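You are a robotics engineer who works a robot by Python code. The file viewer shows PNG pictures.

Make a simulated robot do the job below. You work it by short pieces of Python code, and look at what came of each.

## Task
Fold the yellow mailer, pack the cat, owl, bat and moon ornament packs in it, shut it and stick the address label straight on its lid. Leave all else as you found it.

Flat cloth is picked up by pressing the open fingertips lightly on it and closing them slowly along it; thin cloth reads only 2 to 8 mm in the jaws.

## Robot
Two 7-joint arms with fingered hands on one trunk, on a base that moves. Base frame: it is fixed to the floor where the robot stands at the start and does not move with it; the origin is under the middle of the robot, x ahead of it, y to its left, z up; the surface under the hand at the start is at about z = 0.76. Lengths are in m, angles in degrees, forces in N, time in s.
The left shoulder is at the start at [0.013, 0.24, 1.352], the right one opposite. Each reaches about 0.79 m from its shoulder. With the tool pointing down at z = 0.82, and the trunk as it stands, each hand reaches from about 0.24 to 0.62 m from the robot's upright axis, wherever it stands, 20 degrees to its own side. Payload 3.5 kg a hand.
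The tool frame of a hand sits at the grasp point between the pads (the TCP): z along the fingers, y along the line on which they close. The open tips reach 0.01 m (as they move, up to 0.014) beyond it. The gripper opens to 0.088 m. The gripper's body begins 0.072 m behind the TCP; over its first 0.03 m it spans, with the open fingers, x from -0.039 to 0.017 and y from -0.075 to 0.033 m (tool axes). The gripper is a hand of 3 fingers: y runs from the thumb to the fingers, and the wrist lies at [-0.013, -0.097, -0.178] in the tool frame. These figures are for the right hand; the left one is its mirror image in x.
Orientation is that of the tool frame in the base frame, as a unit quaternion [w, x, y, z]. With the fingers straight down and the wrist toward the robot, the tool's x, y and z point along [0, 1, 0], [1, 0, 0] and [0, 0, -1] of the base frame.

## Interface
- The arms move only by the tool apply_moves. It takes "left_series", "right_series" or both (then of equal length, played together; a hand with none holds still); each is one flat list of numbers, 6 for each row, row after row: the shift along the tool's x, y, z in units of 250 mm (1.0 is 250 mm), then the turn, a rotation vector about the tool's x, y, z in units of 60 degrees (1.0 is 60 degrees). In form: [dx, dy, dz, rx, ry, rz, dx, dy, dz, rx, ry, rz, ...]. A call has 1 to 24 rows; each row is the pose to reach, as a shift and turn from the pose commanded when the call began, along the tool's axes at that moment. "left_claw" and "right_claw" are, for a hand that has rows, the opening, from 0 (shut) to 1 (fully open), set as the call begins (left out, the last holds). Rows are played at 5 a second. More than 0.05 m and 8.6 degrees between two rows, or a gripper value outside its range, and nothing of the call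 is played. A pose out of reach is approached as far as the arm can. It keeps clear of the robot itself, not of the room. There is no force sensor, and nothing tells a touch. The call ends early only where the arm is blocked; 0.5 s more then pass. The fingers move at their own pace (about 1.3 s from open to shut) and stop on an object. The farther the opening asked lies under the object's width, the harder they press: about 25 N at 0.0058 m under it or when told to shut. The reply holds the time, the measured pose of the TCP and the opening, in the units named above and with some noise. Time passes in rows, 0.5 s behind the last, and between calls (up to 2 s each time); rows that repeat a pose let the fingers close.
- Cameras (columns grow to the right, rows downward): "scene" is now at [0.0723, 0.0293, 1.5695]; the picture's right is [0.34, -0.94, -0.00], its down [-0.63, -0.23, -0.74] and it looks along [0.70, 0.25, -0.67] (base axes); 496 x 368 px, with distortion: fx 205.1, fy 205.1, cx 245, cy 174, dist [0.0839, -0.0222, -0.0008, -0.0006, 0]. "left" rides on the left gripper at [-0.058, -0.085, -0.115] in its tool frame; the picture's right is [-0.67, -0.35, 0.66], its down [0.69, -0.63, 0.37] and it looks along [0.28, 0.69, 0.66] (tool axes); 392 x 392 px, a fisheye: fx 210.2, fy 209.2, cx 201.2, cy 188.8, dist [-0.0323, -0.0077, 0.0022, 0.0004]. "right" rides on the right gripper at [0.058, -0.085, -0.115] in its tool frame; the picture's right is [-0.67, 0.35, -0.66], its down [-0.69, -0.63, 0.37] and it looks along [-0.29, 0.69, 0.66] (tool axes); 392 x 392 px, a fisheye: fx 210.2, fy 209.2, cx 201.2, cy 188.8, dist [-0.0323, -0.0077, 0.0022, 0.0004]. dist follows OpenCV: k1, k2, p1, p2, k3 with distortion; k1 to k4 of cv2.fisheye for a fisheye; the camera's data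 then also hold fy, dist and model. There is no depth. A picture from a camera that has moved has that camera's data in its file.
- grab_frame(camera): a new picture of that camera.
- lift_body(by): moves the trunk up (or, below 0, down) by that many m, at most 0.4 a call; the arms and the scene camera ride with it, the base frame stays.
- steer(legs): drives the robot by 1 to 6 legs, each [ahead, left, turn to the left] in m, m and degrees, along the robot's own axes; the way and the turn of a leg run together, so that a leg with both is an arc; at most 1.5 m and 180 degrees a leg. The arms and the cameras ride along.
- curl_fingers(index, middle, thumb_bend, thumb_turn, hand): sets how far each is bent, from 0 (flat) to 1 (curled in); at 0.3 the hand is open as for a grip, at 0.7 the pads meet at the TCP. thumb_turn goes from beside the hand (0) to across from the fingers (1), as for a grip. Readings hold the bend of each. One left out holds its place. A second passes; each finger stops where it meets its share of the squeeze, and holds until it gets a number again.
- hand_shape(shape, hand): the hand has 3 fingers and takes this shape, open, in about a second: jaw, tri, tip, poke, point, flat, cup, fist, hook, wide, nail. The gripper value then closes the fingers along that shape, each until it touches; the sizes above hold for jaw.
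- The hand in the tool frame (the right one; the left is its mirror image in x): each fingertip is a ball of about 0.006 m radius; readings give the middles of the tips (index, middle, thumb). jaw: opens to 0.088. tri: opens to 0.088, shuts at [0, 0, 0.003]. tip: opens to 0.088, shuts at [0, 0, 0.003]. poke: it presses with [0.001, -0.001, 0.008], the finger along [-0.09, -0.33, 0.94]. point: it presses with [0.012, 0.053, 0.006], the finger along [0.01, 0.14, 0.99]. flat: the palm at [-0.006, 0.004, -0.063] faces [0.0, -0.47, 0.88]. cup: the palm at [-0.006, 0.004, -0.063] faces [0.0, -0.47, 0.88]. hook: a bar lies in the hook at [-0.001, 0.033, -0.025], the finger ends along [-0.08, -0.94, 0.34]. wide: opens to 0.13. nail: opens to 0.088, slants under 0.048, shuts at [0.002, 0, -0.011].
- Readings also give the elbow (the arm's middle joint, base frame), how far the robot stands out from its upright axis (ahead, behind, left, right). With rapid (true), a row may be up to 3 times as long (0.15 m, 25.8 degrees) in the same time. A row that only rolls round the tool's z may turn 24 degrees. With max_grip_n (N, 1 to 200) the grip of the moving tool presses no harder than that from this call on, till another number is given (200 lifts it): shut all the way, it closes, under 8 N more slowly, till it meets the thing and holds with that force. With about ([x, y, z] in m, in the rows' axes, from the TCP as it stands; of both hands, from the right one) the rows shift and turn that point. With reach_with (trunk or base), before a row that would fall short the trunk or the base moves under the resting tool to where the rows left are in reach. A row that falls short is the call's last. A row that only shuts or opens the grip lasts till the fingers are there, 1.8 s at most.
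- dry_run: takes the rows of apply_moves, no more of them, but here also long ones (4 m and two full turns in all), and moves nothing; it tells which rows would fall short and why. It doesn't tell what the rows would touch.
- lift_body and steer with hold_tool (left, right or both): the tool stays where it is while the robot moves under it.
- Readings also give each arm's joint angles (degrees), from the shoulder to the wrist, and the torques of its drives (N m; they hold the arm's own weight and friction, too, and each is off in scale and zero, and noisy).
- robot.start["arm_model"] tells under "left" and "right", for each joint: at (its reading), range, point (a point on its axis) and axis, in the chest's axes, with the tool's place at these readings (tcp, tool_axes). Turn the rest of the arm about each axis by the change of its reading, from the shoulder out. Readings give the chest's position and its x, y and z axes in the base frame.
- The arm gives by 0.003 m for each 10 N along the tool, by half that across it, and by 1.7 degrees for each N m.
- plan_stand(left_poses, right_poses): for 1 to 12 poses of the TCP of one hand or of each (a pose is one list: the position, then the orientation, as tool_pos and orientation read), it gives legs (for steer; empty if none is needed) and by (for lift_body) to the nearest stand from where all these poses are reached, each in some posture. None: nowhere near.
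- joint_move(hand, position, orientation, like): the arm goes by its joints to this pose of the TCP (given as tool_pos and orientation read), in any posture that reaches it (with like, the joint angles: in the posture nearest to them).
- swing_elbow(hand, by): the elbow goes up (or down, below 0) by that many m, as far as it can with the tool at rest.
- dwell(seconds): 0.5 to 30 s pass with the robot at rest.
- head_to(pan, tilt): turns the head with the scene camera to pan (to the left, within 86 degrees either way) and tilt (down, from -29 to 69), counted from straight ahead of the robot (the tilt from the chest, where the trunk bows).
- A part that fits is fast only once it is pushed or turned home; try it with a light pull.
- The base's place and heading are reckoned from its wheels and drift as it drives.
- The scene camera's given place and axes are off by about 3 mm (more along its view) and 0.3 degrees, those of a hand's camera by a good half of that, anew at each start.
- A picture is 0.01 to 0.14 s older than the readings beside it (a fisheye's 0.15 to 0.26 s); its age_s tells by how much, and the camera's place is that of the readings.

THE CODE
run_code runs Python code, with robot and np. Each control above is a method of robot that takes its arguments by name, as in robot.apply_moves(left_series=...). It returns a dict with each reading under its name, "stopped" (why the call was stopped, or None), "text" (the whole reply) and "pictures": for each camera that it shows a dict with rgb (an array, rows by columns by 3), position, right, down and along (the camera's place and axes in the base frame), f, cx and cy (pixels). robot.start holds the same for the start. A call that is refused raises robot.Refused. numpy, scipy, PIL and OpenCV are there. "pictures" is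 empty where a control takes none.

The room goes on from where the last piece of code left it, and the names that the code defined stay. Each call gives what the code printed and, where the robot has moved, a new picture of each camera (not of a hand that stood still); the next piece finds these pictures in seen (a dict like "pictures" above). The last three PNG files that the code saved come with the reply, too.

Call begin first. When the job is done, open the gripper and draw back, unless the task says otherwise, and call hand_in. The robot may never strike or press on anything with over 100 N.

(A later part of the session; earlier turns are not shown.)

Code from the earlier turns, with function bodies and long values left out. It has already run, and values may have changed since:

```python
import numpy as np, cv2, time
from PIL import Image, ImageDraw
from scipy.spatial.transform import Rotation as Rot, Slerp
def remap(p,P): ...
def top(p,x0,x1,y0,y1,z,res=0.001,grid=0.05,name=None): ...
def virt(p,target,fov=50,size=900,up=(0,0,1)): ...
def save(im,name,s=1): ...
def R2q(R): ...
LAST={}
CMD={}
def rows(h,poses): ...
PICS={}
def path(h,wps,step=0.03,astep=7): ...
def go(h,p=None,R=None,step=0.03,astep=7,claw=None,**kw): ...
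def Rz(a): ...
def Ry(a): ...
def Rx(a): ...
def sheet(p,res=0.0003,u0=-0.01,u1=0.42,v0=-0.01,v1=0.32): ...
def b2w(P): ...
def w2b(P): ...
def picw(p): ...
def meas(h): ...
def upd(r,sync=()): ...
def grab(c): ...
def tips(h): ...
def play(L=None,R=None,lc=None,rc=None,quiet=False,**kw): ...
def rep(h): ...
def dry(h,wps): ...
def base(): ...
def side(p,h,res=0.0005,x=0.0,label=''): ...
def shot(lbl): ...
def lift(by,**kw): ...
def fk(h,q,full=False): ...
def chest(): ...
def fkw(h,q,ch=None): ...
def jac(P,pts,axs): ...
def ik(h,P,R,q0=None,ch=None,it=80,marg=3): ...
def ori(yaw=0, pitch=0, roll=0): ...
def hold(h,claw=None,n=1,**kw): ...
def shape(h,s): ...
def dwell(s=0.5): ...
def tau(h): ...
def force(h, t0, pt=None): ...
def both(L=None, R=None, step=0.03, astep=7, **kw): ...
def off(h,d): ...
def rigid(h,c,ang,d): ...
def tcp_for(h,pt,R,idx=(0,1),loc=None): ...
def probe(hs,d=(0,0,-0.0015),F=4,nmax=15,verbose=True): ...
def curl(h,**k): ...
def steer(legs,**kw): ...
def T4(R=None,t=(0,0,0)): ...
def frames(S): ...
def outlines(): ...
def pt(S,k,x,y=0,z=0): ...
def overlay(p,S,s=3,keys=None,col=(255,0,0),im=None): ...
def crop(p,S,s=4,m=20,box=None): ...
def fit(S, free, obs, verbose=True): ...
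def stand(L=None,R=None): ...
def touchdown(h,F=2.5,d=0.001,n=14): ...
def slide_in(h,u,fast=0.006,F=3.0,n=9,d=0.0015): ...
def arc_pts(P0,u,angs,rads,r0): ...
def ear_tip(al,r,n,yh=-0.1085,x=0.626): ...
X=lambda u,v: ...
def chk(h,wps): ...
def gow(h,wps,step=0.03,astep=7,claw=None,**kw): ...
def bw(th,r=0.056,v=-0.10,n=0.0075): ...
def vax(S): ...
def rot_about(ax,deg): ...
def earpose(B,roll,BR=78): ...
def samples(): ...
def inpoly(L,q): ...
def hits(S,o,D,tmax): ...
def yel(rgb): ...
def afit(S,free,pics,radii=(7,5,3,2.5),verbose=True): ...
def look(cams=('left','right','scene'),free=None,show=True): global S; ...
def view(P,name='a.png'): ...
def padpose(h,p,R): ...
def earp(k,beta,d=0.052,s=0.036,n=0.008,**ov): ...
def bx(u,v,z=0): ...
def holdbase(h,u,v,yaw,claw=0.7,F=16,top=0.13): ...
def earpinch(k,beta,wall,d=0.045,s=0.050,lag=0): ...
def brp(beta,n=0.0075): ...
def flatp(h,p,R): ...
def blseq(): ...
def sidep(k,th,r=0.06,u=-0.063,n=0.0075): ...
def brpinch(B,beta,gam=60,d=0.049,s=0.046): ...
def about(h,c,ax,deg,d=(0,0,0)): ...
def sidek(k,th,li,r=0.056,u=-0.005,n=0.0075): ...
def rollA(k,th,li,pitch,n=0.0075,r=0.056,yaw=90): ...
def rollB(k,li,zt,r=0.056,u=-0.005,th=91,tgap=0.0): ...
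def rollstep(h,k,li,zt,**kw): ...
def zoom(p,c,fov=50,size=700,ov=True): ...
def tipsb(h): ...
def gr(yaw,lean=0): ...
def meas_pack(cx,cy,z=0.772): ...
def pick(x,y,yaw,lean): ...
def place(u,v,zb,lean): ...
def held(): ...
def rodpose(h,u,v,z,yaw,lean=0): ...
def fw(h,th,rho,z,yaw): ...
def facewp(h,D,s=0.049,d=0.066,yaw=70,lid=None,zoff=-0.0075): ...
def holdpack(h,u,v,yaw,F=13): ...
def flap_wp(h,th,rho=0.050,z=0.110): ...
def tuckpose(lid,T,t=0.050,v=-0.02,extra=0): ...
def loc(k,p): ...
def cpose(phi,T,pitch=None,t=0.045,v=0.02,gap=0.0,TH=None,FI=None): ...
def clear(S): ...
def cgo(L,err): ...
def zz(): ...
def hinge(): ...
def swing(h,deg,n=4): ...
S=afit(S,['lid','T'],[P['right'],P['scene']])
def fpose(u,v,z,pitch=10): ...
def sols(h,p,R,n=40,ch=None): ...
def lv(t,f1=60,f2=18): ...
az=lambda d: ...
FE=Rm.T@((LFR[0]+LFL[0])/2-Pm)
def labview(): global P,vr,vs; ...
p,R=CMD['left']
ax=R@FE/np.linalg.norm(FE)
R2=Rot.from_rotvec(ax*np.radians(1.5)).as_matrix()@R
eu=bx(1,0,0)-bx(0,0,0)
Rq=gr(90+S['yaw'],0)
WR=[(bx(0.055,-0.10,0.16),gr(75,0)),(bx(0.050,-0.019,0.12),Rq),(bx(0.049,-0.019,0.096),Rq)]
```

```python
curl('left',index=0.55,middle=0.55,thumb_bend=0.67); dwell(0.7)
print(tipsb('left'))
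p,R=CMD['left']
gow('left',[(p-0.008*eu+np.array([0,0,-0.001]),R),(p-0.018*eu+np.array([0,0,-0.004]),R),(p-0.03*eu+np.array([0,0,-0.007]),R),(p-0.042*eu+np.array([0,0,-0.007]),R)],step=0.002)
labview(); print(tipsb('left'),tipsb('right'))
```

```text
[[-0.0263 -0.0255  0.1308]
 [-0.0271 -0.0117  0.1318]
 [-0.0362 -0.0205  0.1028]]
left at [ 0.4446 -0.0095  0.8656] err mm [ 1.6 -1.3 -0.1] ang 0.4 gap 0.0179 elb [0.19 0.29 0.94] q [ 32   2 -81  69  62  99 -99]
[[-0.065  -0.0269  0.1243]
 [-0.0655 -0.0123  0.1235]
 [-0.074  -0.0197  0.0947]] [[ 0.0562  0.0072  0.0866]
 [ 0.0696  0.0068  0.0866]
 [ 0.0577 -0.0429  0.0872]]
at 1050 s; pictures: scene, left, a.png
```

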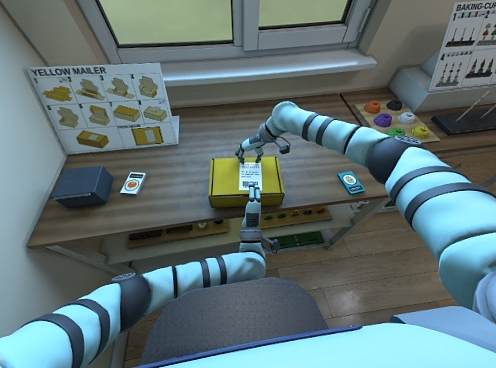

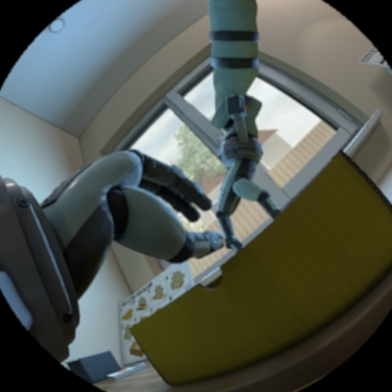

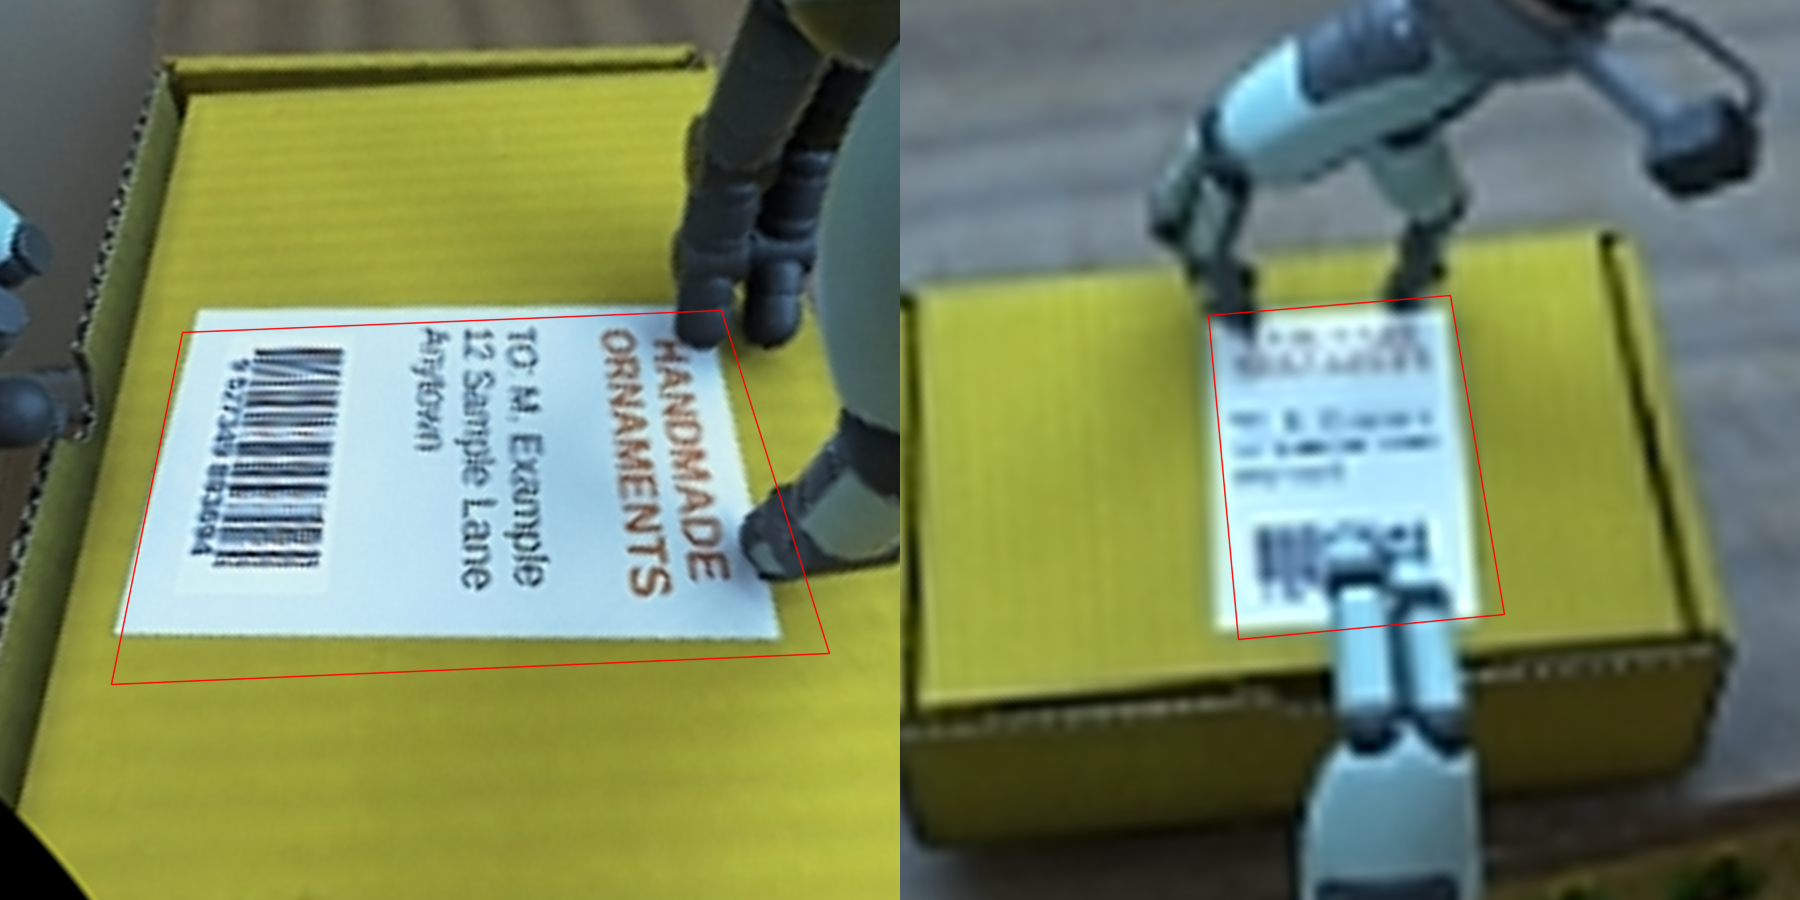

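```python
gow('left',[(off('left',(-0.01,0.0,0.03)),None),([0.45,0.16,0.93],ori(-5,70))],step=0.02)
P={c:grab(c) for c in ('right','scene')}
def boxtop(p,z=0.0785,res=0.0003):
    us=np.arange(0.095,-0.095,-res); vs_=np.arange(0.135,-0.135,-res); V,U=np.meshgrid(vs_,us)
    o=bx(0,0,z); ev=bx(0,1,0)-bx(0,0,0); eu_=bx(1,0,0)-bx(0,0,0)
    im=remap(p,o+U[...,None]*eu_+V[...,None]*ev).copy(); ov=im.copy()
    for g in np.arange(-0.12,0.121,0.02):
        cv2.line(ov,(int(round((0.135-g)/res)),0),(int(round((0.135-g)/res)),2000),(255,0,0),1); cv2.line(ov,(0,int(round((0.095-g)/res))),(2000,int(round((0.095-g)/res))),(255,0,0),1)
    return cv2.addWeighted(ov,0.35,im,0.65,0)
save(np.hstack([boxtop(P['right']),boxtop(P['scene'])]),'a.png')
```

```text
left at [0.45   0.1614 0.9303] err mm [-0.   1.4  0.3] ang 0.4 gap 0.0179 elb [0.19 0.46 0.97] q [  28   36  -76  111   73   95 -105]
at 1053 s; pictures: scene, left, a.png
```

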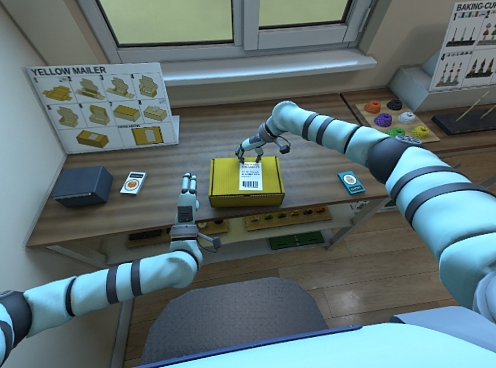

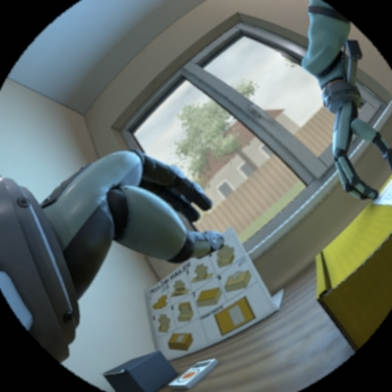

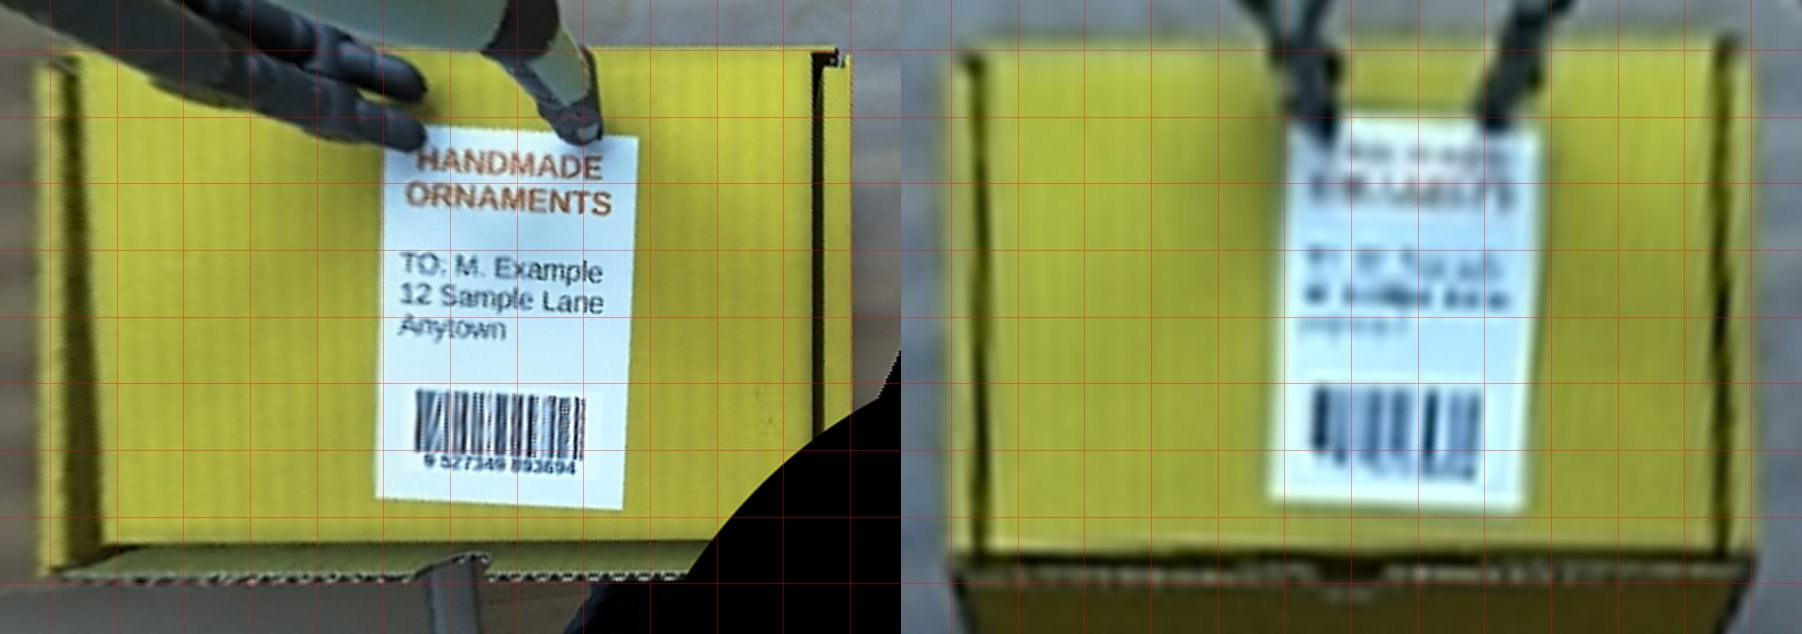

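```python
shape('left','jaw')
Rn=ori(S['yaw']-60,15)
WL=[([0.47,0.17,0.95],ori(-30,45)),(bx(-0.045,0.10,0.15),Rn),(bx(-0.045,0.055,0.11),Rn)]
print(dry('left',WL+[(bx(-0.045,0.04,0.08),Rn)]))
gow('left',WL,step=0.025,claw=0.0,max_grip_n=6)
print(tipsb('left'))
```

```text
every row is in reach
left at [0.4826 0.0623 0.8698] err mm [ 0.9 -0.4 -0.2] ang 0.4 gap 0.0241 elb [0.36 0.39 1.22] q [  90   38 -116   97  148   13  -60]
[[-0.0251  0.0128  0.1177]
 [-0.0344  0.0575  0.1047]
 [-0.0506  0.0633  0.1021]]
at 1059 s; pictures: scene, left
```

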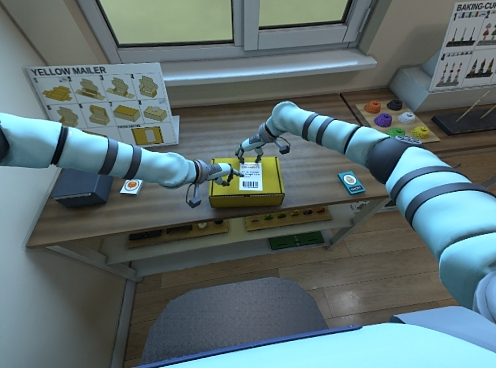

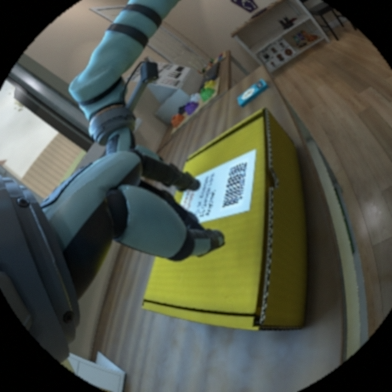

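```python
hold('left',0.2,n=6,max_grip_n=200); print(tipsb('left'))
def mv_thumb(u,v,z,step=0.004):
    d=bx(u,v,z)-tips('left')[2]; gow('left',[(CMD['left'][0]+d,None)],step=step)
mv_thumb(-0.047,0.040,0.088,0.006)
touchdown('left',F=1.5,d=0.001,n=12); print(tipsb('left'))
def labang(p):
    im=boxtop(p); im=remap(p,bx(0,0,0.0775)+np.arange(0.095,-0.095,-0.0003)[:,None,None]*eu+np.arange(0.135,-0.135,-0.0003)[None,:,None]*(bx(0,1,0)-bx(0,0,0))).astype(float)
    B=im[...,2]-0.6*im[...,1]
    rows_=np.arange(170,480,6); xs=[]
    for r in rows_:
        g=np.convolve(B[r-2:r+3,590:690].mean(0),[1,1,1,0,-1,-1,-1],'same')[5:-5]; xs.append(595+np.argmin(g))
    k=np.polyfit(rows_,xs,1); return round(float(np.degrees(np.arctan(k[0]))),2),round(0.135-0.0003*np.polyval(k,317),4)
print(labang(grab('right')),labang(grab('scene')))
```

```text
[[-0.0404  0.0389  0.1086]
 [-0.0282  0.0466  0.1085]
 [-0.0511  0.0662  0.1018]]
left at [0.4847 0.0361 0.855 ] err mm [ 1.5 -0.1  0.3] ang 0.4 gap 0.0156 elb [0.37 0.36 1.21] q [  91   31 -118   92  145   15  -55]
touch [[0.4873 0.0197 0.8547]
 [0.5002 0.0261 0.8546]
 [0.4794 0.0479 0.8479]] [ 0.8 -1.8 -1.7]
[[-0.0352  0.0127  0.0932]
 [-0.023   0.0204  0.0931]
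 [-0.0458  0.04    0.0864]]
(-2.56, np.float64(-0.0528)) (-2.74, np.float64(-0.0543))
at 1064 s; pictures: scene, right, left
```

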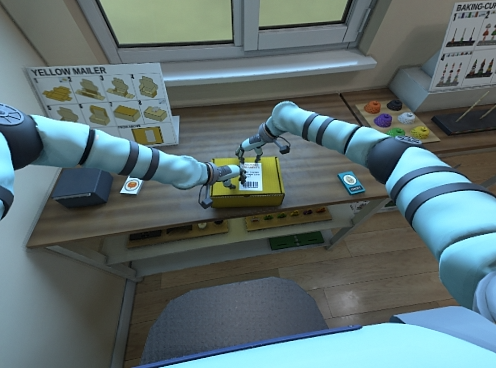

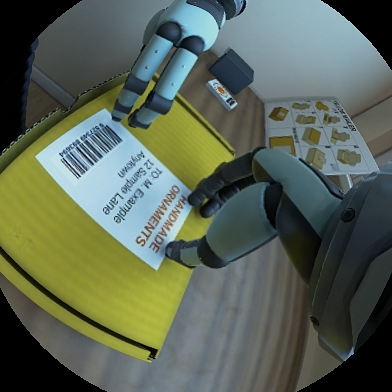

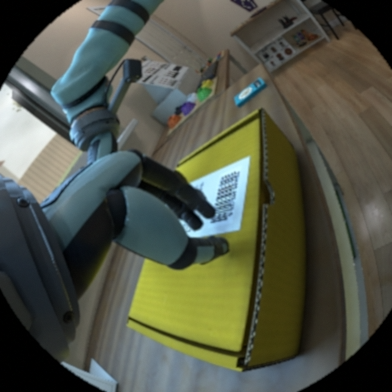

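```python
t0=tau('left')
for i in range(5):
    go('left',off('left',(0,0,-0.001)),quiet=True); f=force('left',t0); print(tipsb('left')[2],f.round(1))
    if f[2]<-2.2: break
ev=bx(0,1,0)-bx(0,0,0)
go('left',CMD['left'][0]-0.009*ev,step=0.002,quiet=True)
for i in range(7):
    go('left',CMD['left'][0]-0.002*ev,step=0.001,quiet=True)
    a=labang(grab('right')); print(tipsb('left')[2],a)
    if a[0]>-0.4: break
save(boxtop(PICS['right']),'a.png')
```

```text
[-0.0468  0.041   0.0861] [-0.7  1.6  1.7]
[-0.0468  0.041   0.0857] [ 0.2 -0.3 -0.3]
[-0.0474  0.0402  0.0836] [ 0.1 -0.  -0.7]
[-0.0474  0.0401  0.0829] [ 0.5 -0.2 -2.8]
[-0.0472  0.0309  0.0834] (-2.6, np.float64(-0.0533))
[-0.0478  0.0296  0.0834] (-2.49, np.float64(-0.053))
[-0.0469  0.0287  0.084 ] (-2.6, np.float64(-0.0513))
[-0.047   0.0272  0.083 ] (-2.52, np.float64(-0.0525))
[-0.0476  0.0257  0.083 ] (-2.47, np.float64(-0.0525))
[-0.0462  0.0247  0.0835] (-2.11, np.float64(-0.0537))
[-0.0475  0.0161  0.084 ] (-0.46, np.float64(-0.0573))
at 1074 s; pictures: scene, right, left, a.png
```

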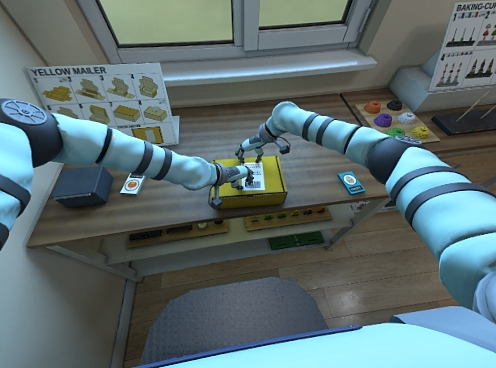

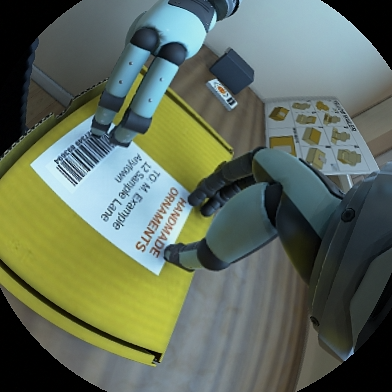

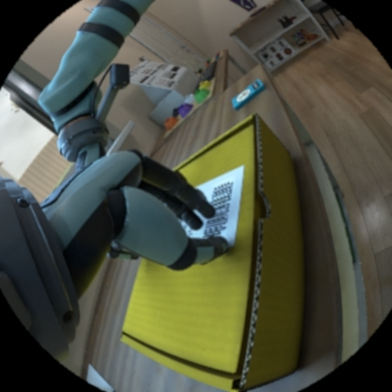

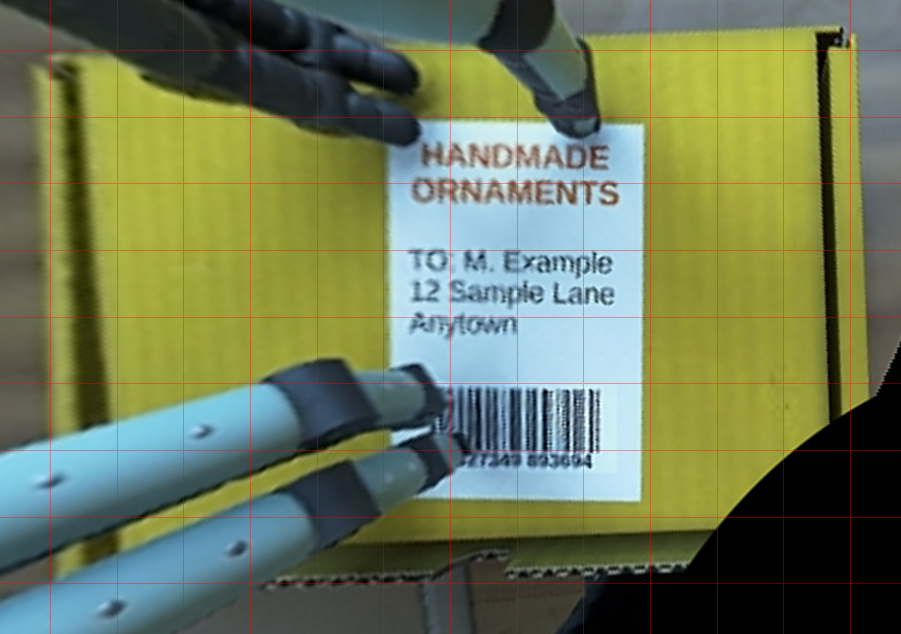

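```python
gow('left',[(off('left',(0,0,0.012)),None),(off('left',(0,0.03,0.05)),None),([0.50,0.22,0.94],ori(-50,15))],step=0.015)
gow('right',[(off('right',(0,0,0.012)),None),(bx(0.04,-0.07,0.16),gr(75,0))],step=0.012)
S['yaw']+=2
P=look(free=['x','y','yaw'],show=False)
save(np.hstack([boxtop(P['right']),boxtop(P['scene'])]),'a.png')
print(labang(P['right']),labang(P['scene']))
```

```text
left at [0.5017 0.2203 0.941 ] err mm [1.7 0.3 1. ] ang 0.5 gap 0.0166 elb [0.3 0.5 1.3] q [ 101   63 -127  112  138   15  -46]
right at [ 0.5534 -0.068   0.9205] err mm [-0.4  2.1  0.5] ang 0.3 gap 0.0379 elb [ 0.31 -0.33  1.15] q [ 64  52 -64  82 119 -62 -27]
{'x': 0.5173, 'y': -0.001, 'yaw': -2.8} n [223, 192, 251] med px 0.87
(0.5, np.float64(-0.0553)) (-0.08, np.float64(-0.0558))
at 1080 s; pictures: scene, right, left, a.png
```

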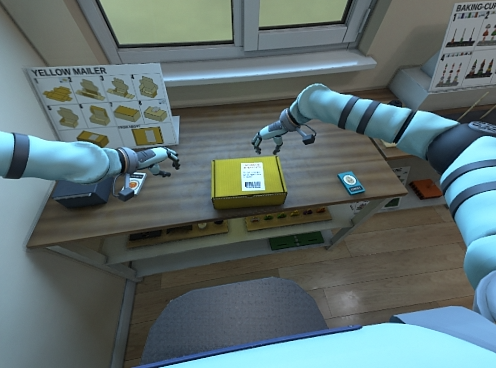

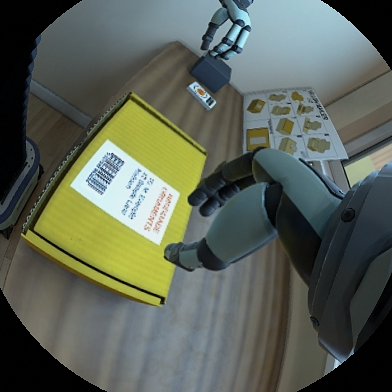

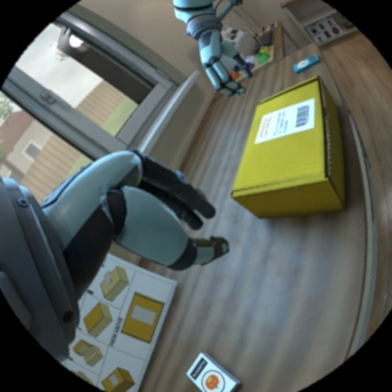

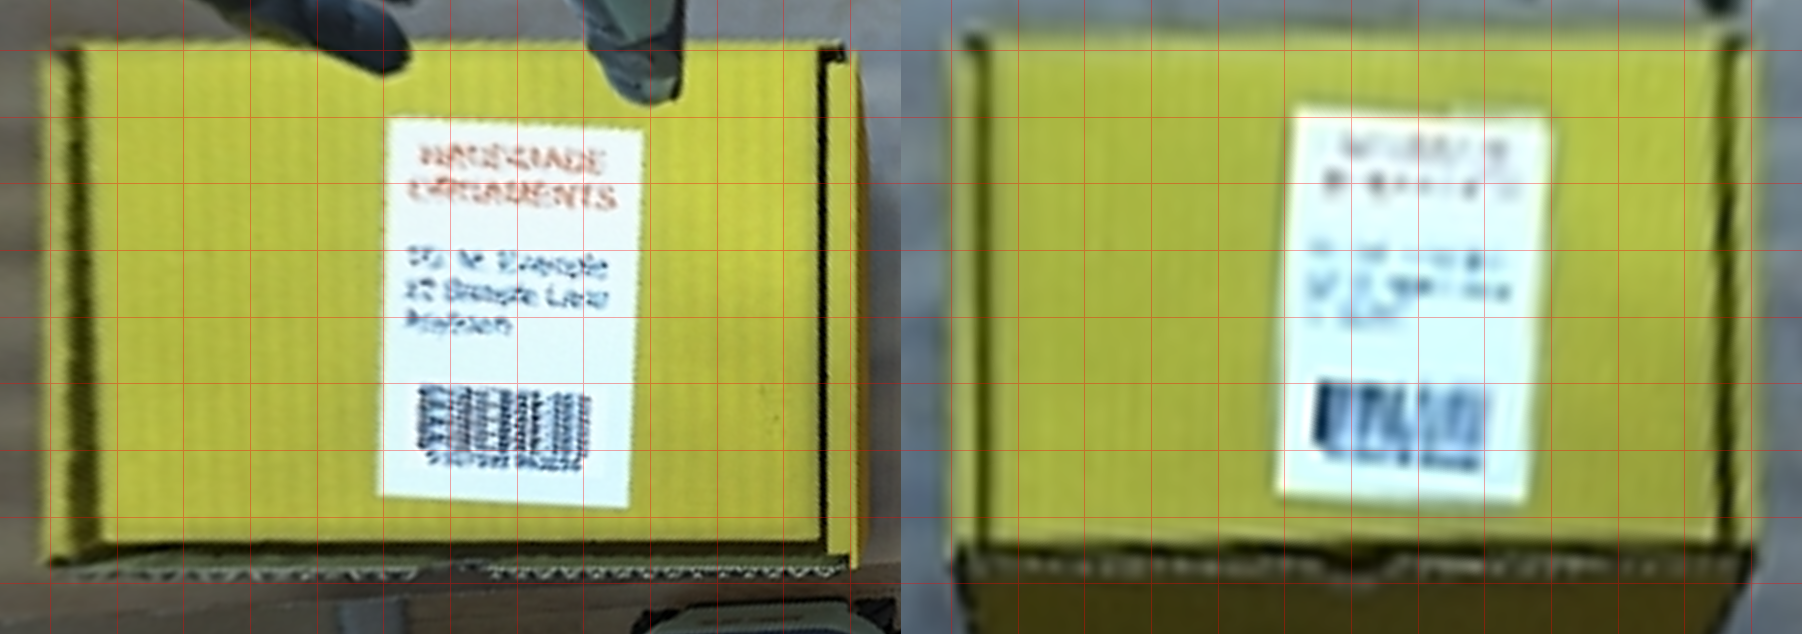

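```python
def presspt(u,v,F=12):
    Rq=gr(90+S['yaw']-2.5,0)
    zs=0.0865+ (u-0.056)*0.035
    gow('right',[(bx(u,v,zs+0.018),Rq),(bx(u,v,zs+0.0055),Rq)],step=0.02,quiet=True)
    t0=tau('right')
    for i in range(10):
        go('right',off('right',(0,0,-0.002 if i<2 else -0.0015)),quiet=True); f=force('right',t0)
        if f[2]<-F: break
    dwell(0.6); tp=tipsb('right'); print('u %.3f'%u,'F %.1f'%-f[2],tp.round(4).tolist())
    gow('right',[(off('right',(0,0,0.018)),None)],step=0.01,quiet=True)
gow('right',[(bx(0.042,-0.02,0.115),gr(90+S['yaw']-2.5,0))],step=0.02,claw=0.47)
for u in (0.042,0.018,-0.004,-0.026,-0.046):
    presspt(u,-0.0185+(0.0-u)*0.04)
```

```text
right at [ 0.5578 -0.0222  0.8747] err mm [-0.4  0.8 -0.3] ang 0.2 gap 0.0409 elb [ 0.33 -0.28  1.11] q [ 65  40 -65  70 121 -65 -38]
u 0.042 F 12.4 [[0.0384, 0.0079, 0.0845], [0.0522, 0.0087, 0.0844], [0.0407, -0.0447, 0.0854]]
u 0.018 F 12.7 [[0.0136, 0.0086, 0.0842], [0.0269, 0.0083, 0.0848], [0.016, -0.0443, 0.0853]]
u -0.004 F 12.6 [[-0.0076, 0.01, 0.0833], [0.0059, 0.0088, 0.0829], [-0.0056, -0.0444, 0.0838]]
u -0.026 F 13.6 [[-0.0291, 0.0096, 0.0834], [-0.0152, 0.0092, 0.0832], [-0.0267, -0.0436, 0.0839]]
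u -0.046 F 13.1 [[-0.0493, 0.0113, 0.0821], [-0.0349, 0.0105, 0.0821], [-0.0474, -0.0424, 0.0825]]
at 1108 s; pictures: scene, right
```

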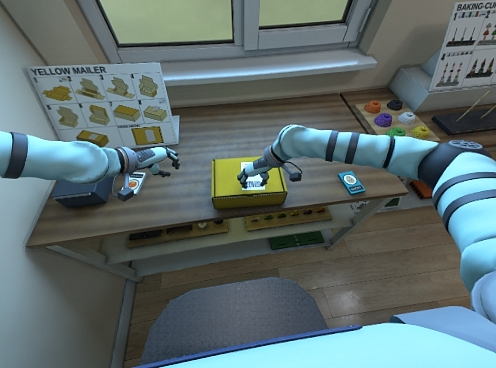

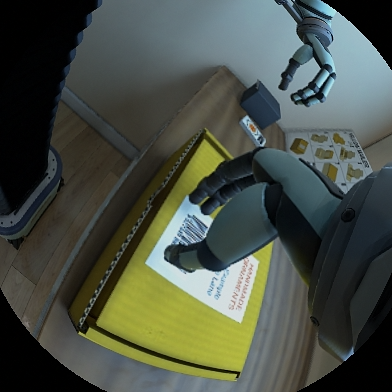

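```python
hold('right',0.08,n=5)
for u in (-0.044,-0.02,0.0,0.022,0.046):
    presspt(u,-0.0185-u*0.04)
gow('right',[(bx(0.03,-0.06,0.15),gr(75,0)),([0.50,-0.20,0.90],ori(50,10))],step=0.025,claw=1.0)
dwell(3)
P=look(free=['x','y','yaw','lid'],show=False)
save(np.hstack([boxtop(P['right']),boxtop(P['scene'])]),'a.png')
save(np.hstack([virt(P['right'],bx(0,0,0.06),65,900)['rgb'],virt(P['left'],bx(0,0,0.06),55,900)['rgb']]),'b.png')
```

```text
u -0.044 F 12.3 [[-0.048, -0.0068, 0.0797], [-0.0344, -0.0078, 0.0811], [-0.0437, -0.0258, 0.0811]]
u -0.020 F 12.4 [[-0.0241, -0.0113, 0.0817], [-0.0105, -0.0109, 0.0832], [-0.0194, -0.0197, 0.0841]]
u 0.000 F 12.1 [[-0.0041, -0.0057, 0.0837], [0.0097, -0.0081, 0.0843], [-0.0004, -0.0256, 0.085]]
u 0.022 F 14.3 [[0.0181, -0.006, 0.0842], [0.0328, -0.0068, 0.0845], [0.0229, -0.027, 0.0846]]
u 0.046 F 13.5 [[0.0418, -0.0097, 0.0858], [0.057, -0.0099, 0.0861], [0.0466, -0.029, 0.087]]
right at [ 0.4993 -0.1996  0.8991] err mm [-0.7  0.4 -0.9] ang 0.4 gap 0.0818 elb [ 0.19 -0.43  1.16] q [ 42  77 -58 101 111 -31 -26]
{'x': 0.5217, 'y': -0.0009, 'yaw': -2.8, 'lid': 97.8} n [222, 235, 252] med px 0.56
at 1144 s; pictures: scene, right, a.png, b.png
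```

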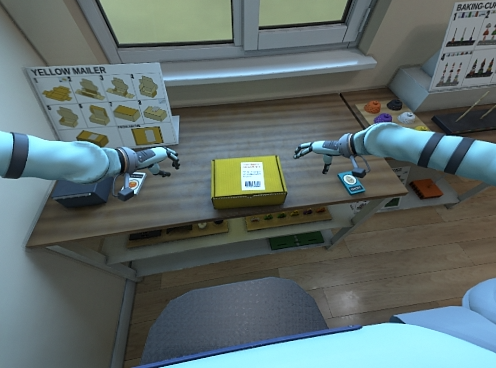

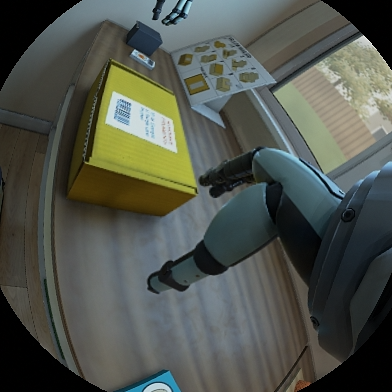

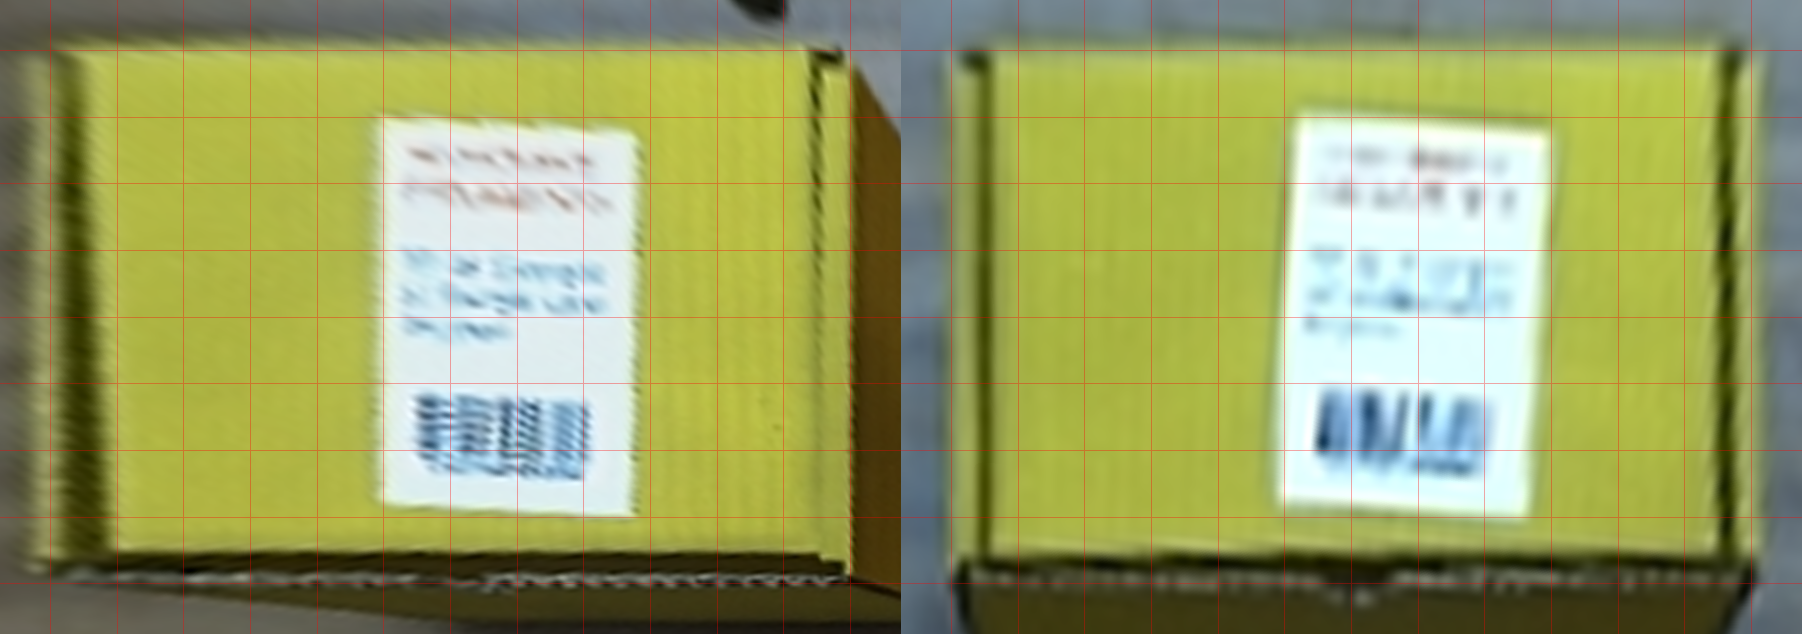

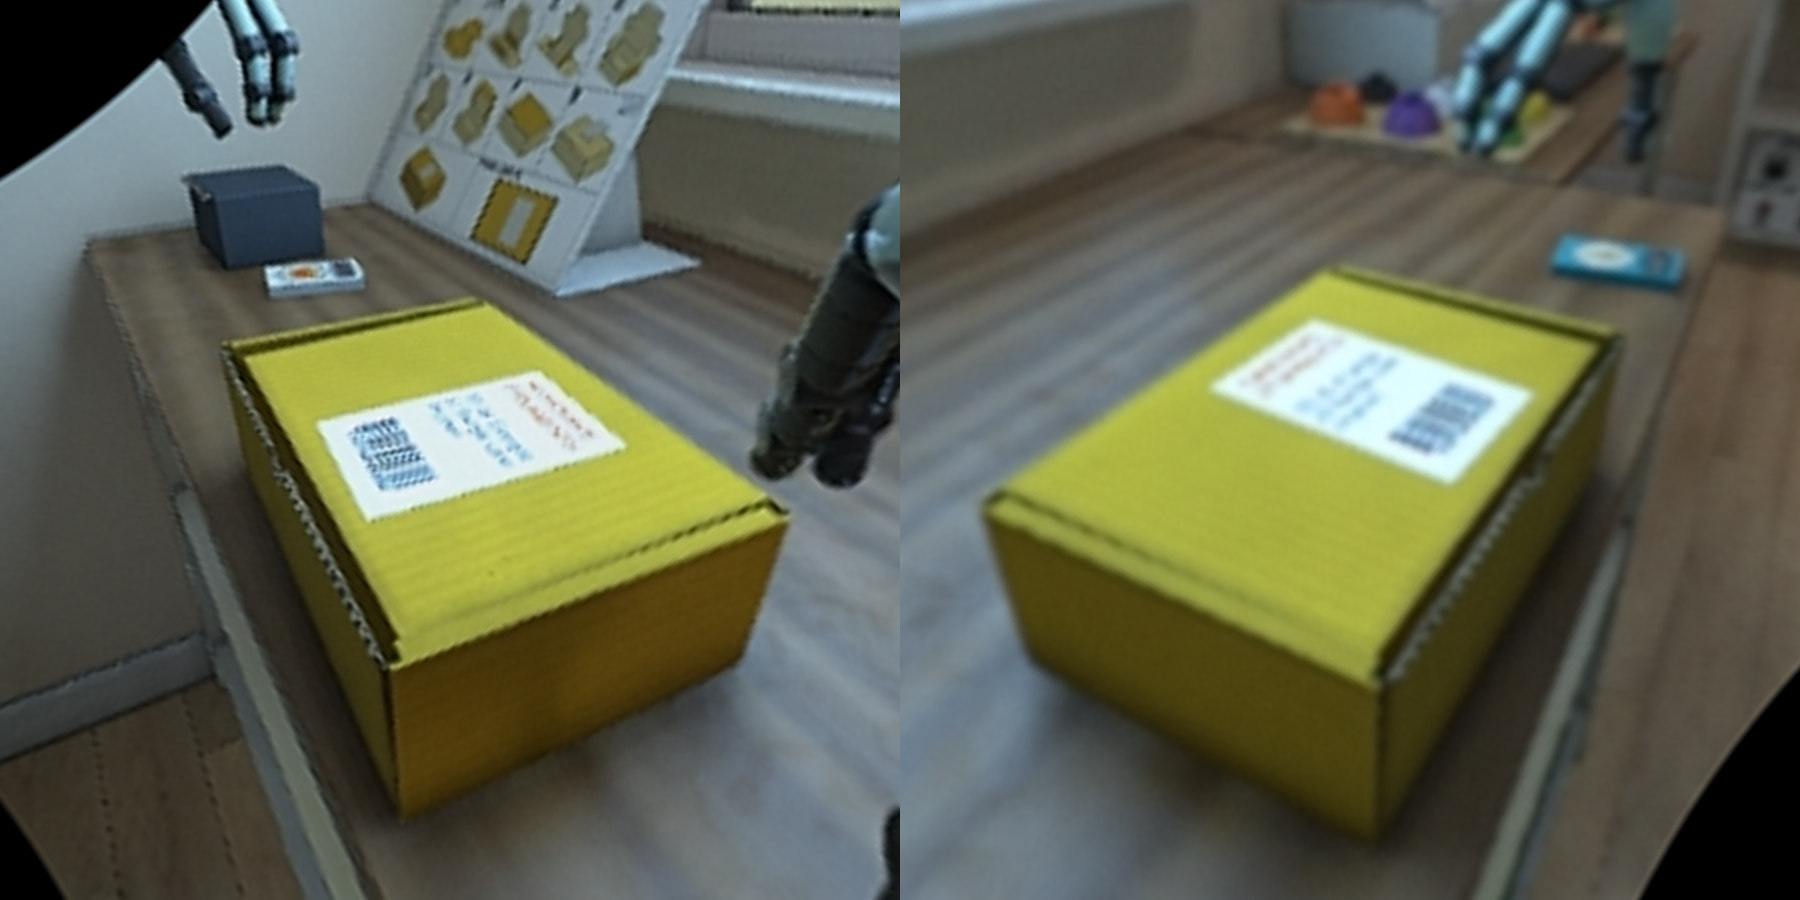

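```python
gow('right',[([0.48,-0.28,0.98],ori(40,10))],step=0.03,claw=1.0)
gow('left',[([0.48,0.28,0.99],ori(-45,15))],step=0.03,claw=1.0,max_grip_n=200)
dwell(15)
upd(robot.head_to(pan=-5,tilt=45))
sc=grab('scene'); rr=grab('right')
s0=picw(robot.start['pictures']['scene'])
a=top(s0,0.35,1.05,-0.75,0.72,0.77,0.001); b=top(sc,0.35,1.05,-0.75,0.72,0.77,0.001)
save(np.vstack([a,b]),'a.png')
save(np.hstack([virt(rr,bx(0,0,0.06),50,900)['rgb'],virt(sc,bx(0,0,0.06),24,900)['rgb']]),'b.png')
print(LAST['left_finger_gap'], LAST['right_finger_gap'])
```

```text
right at [ 0.4789 -0.279   0.9814] err mm [-1.1  1.   1.4] ang 0.1 gap 0.0818 elb [ 0.13 -0.45  1.24] q [ 38  95 -50 108 124 -31 -26]
left at [0.4803 0.2799 0.99  ] err mm [ 0.3 -0.1  0. ] ang 0.4 gap 0.0813 elb [0.24 0.53 1.34] q [ 113   77 -136  121  140   11  -46]
0.0815 0.0818
at 1168 s; pictures: scene, right, left, a.png, b.png
```

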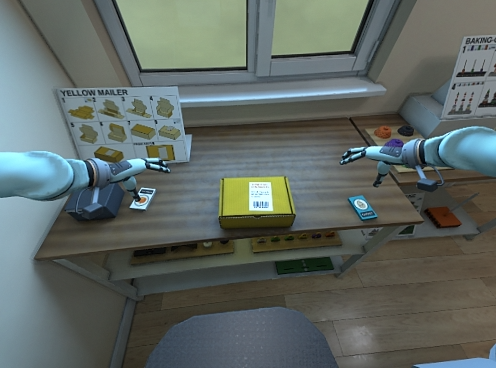

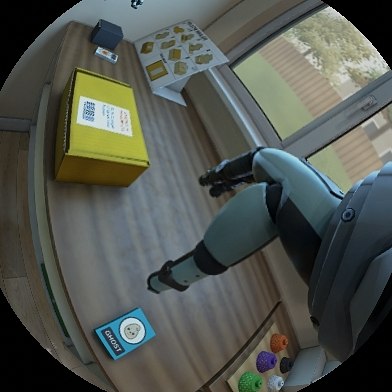

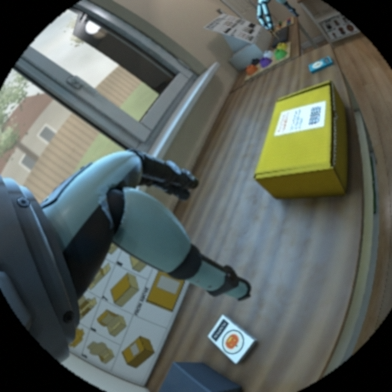

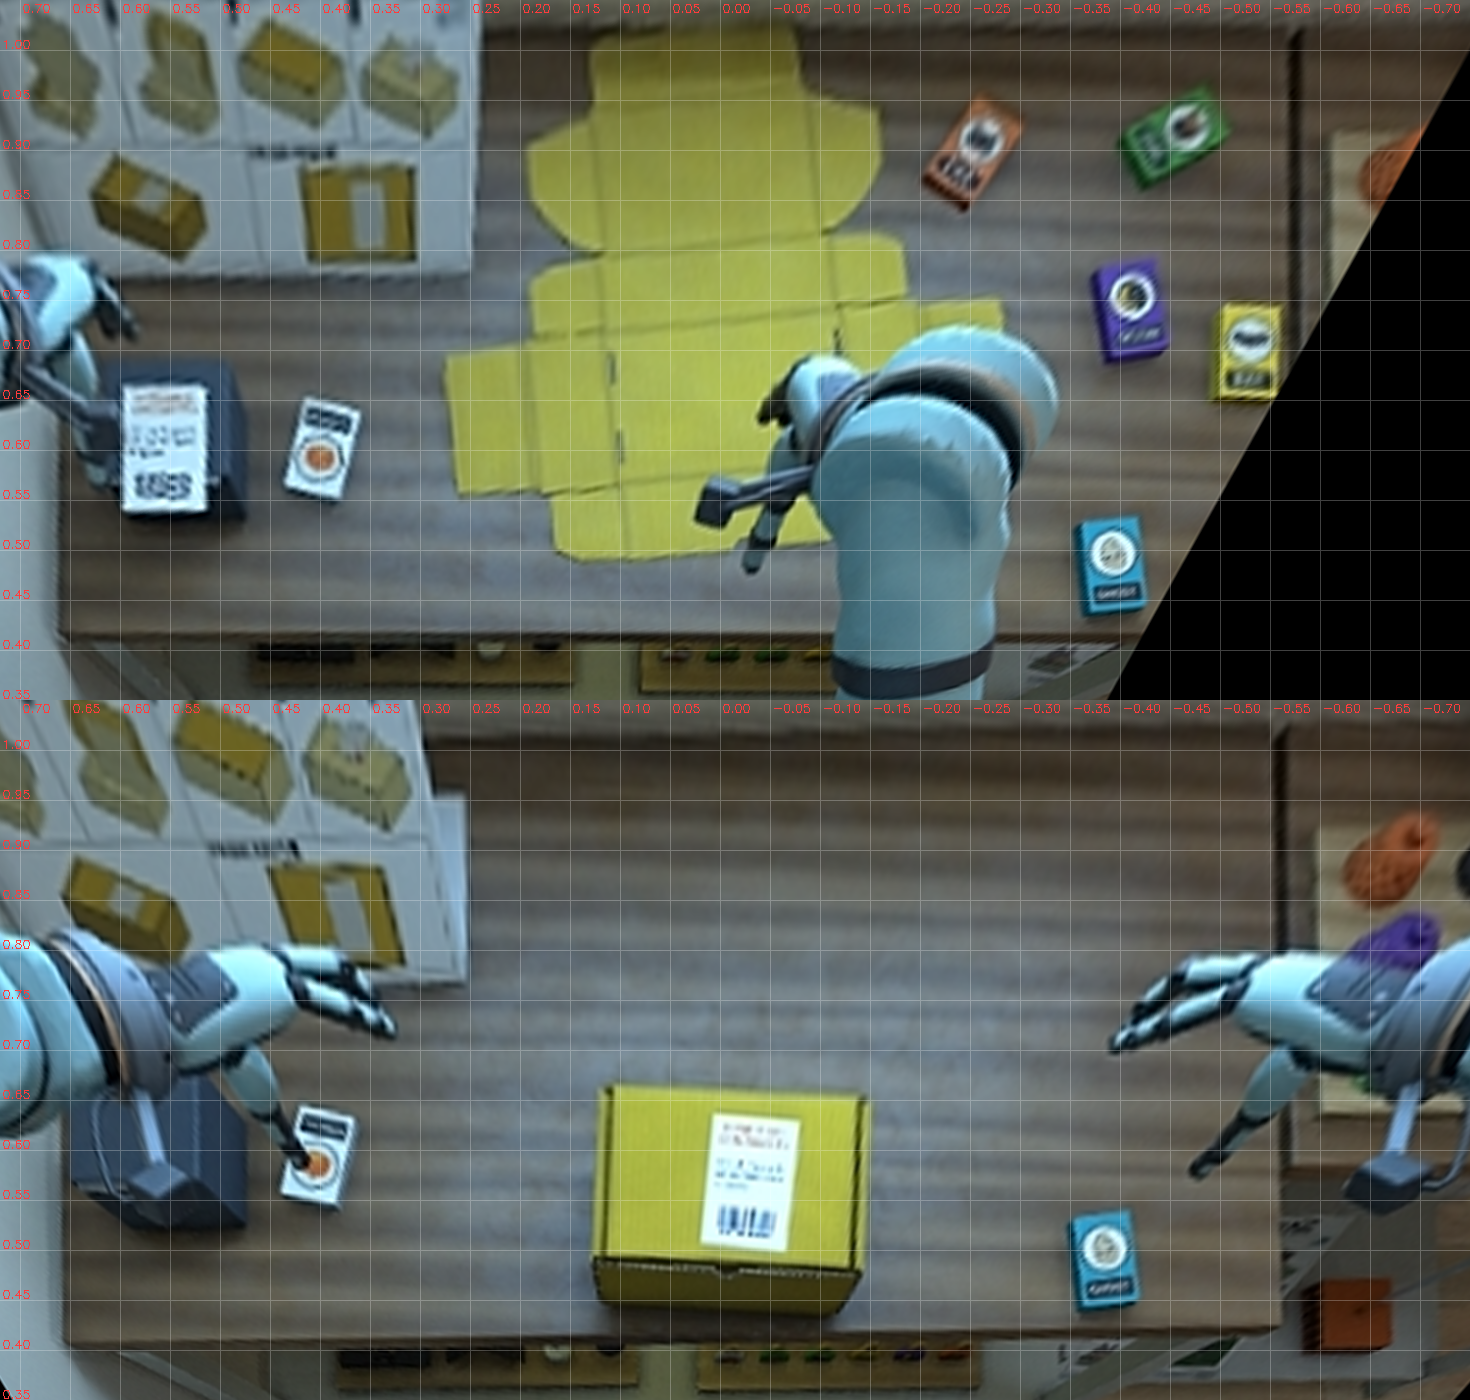

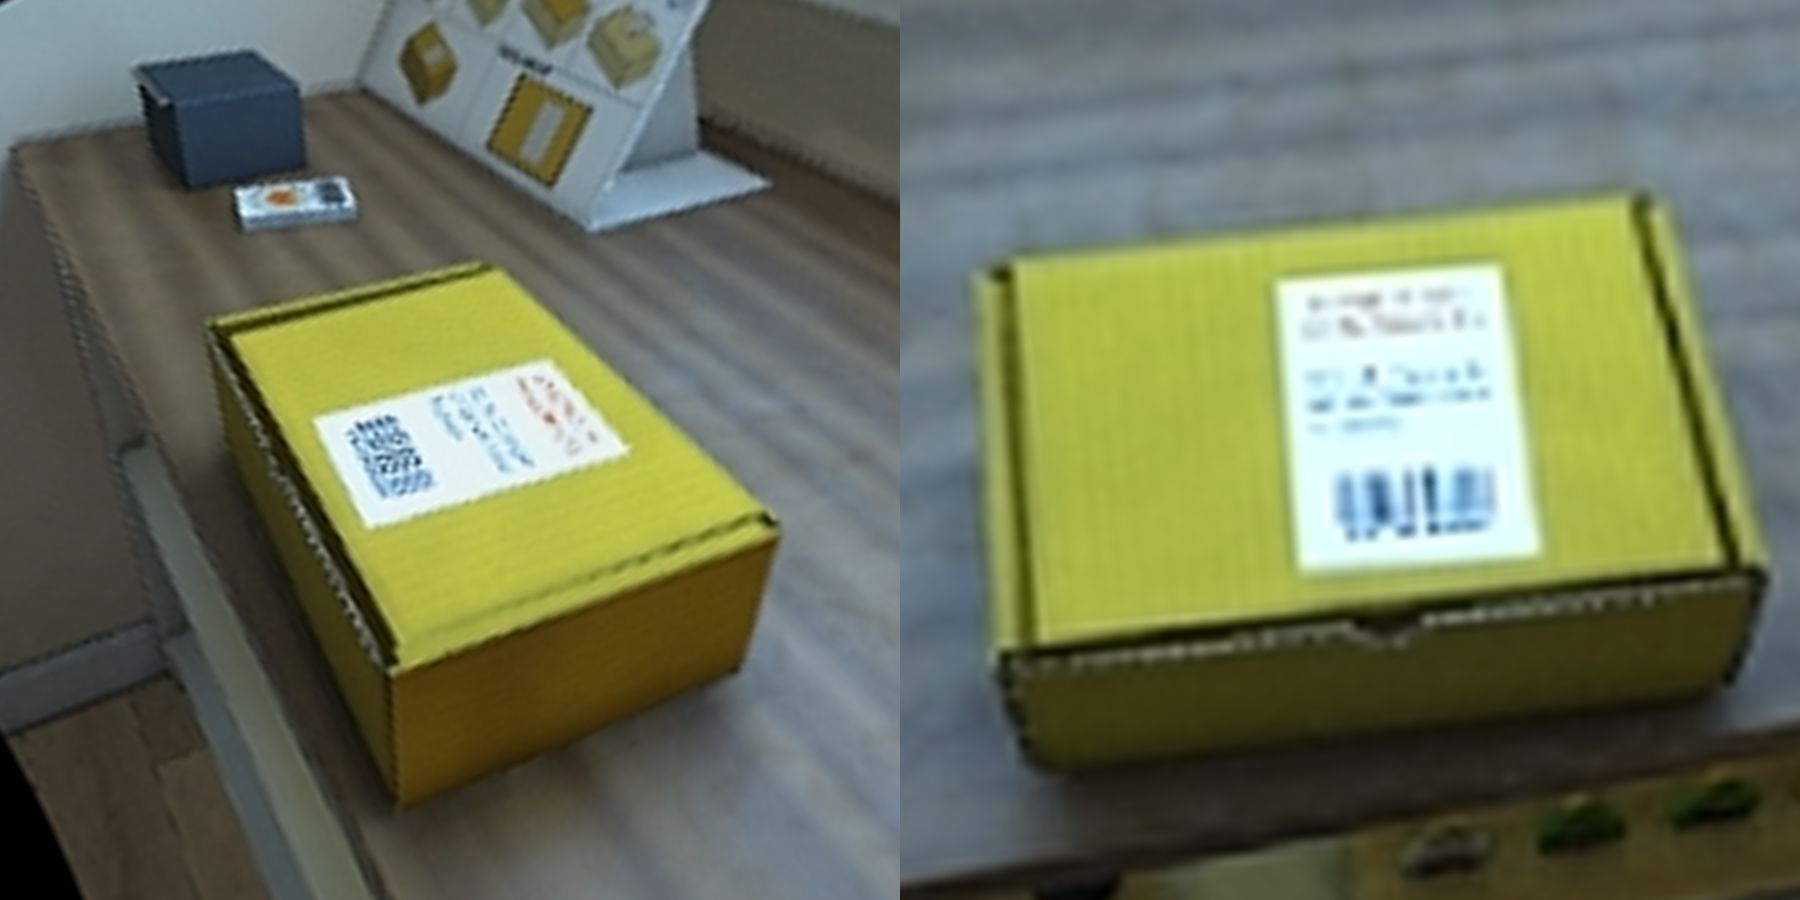

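Request:
hand_in()

```text
Handed in.
```

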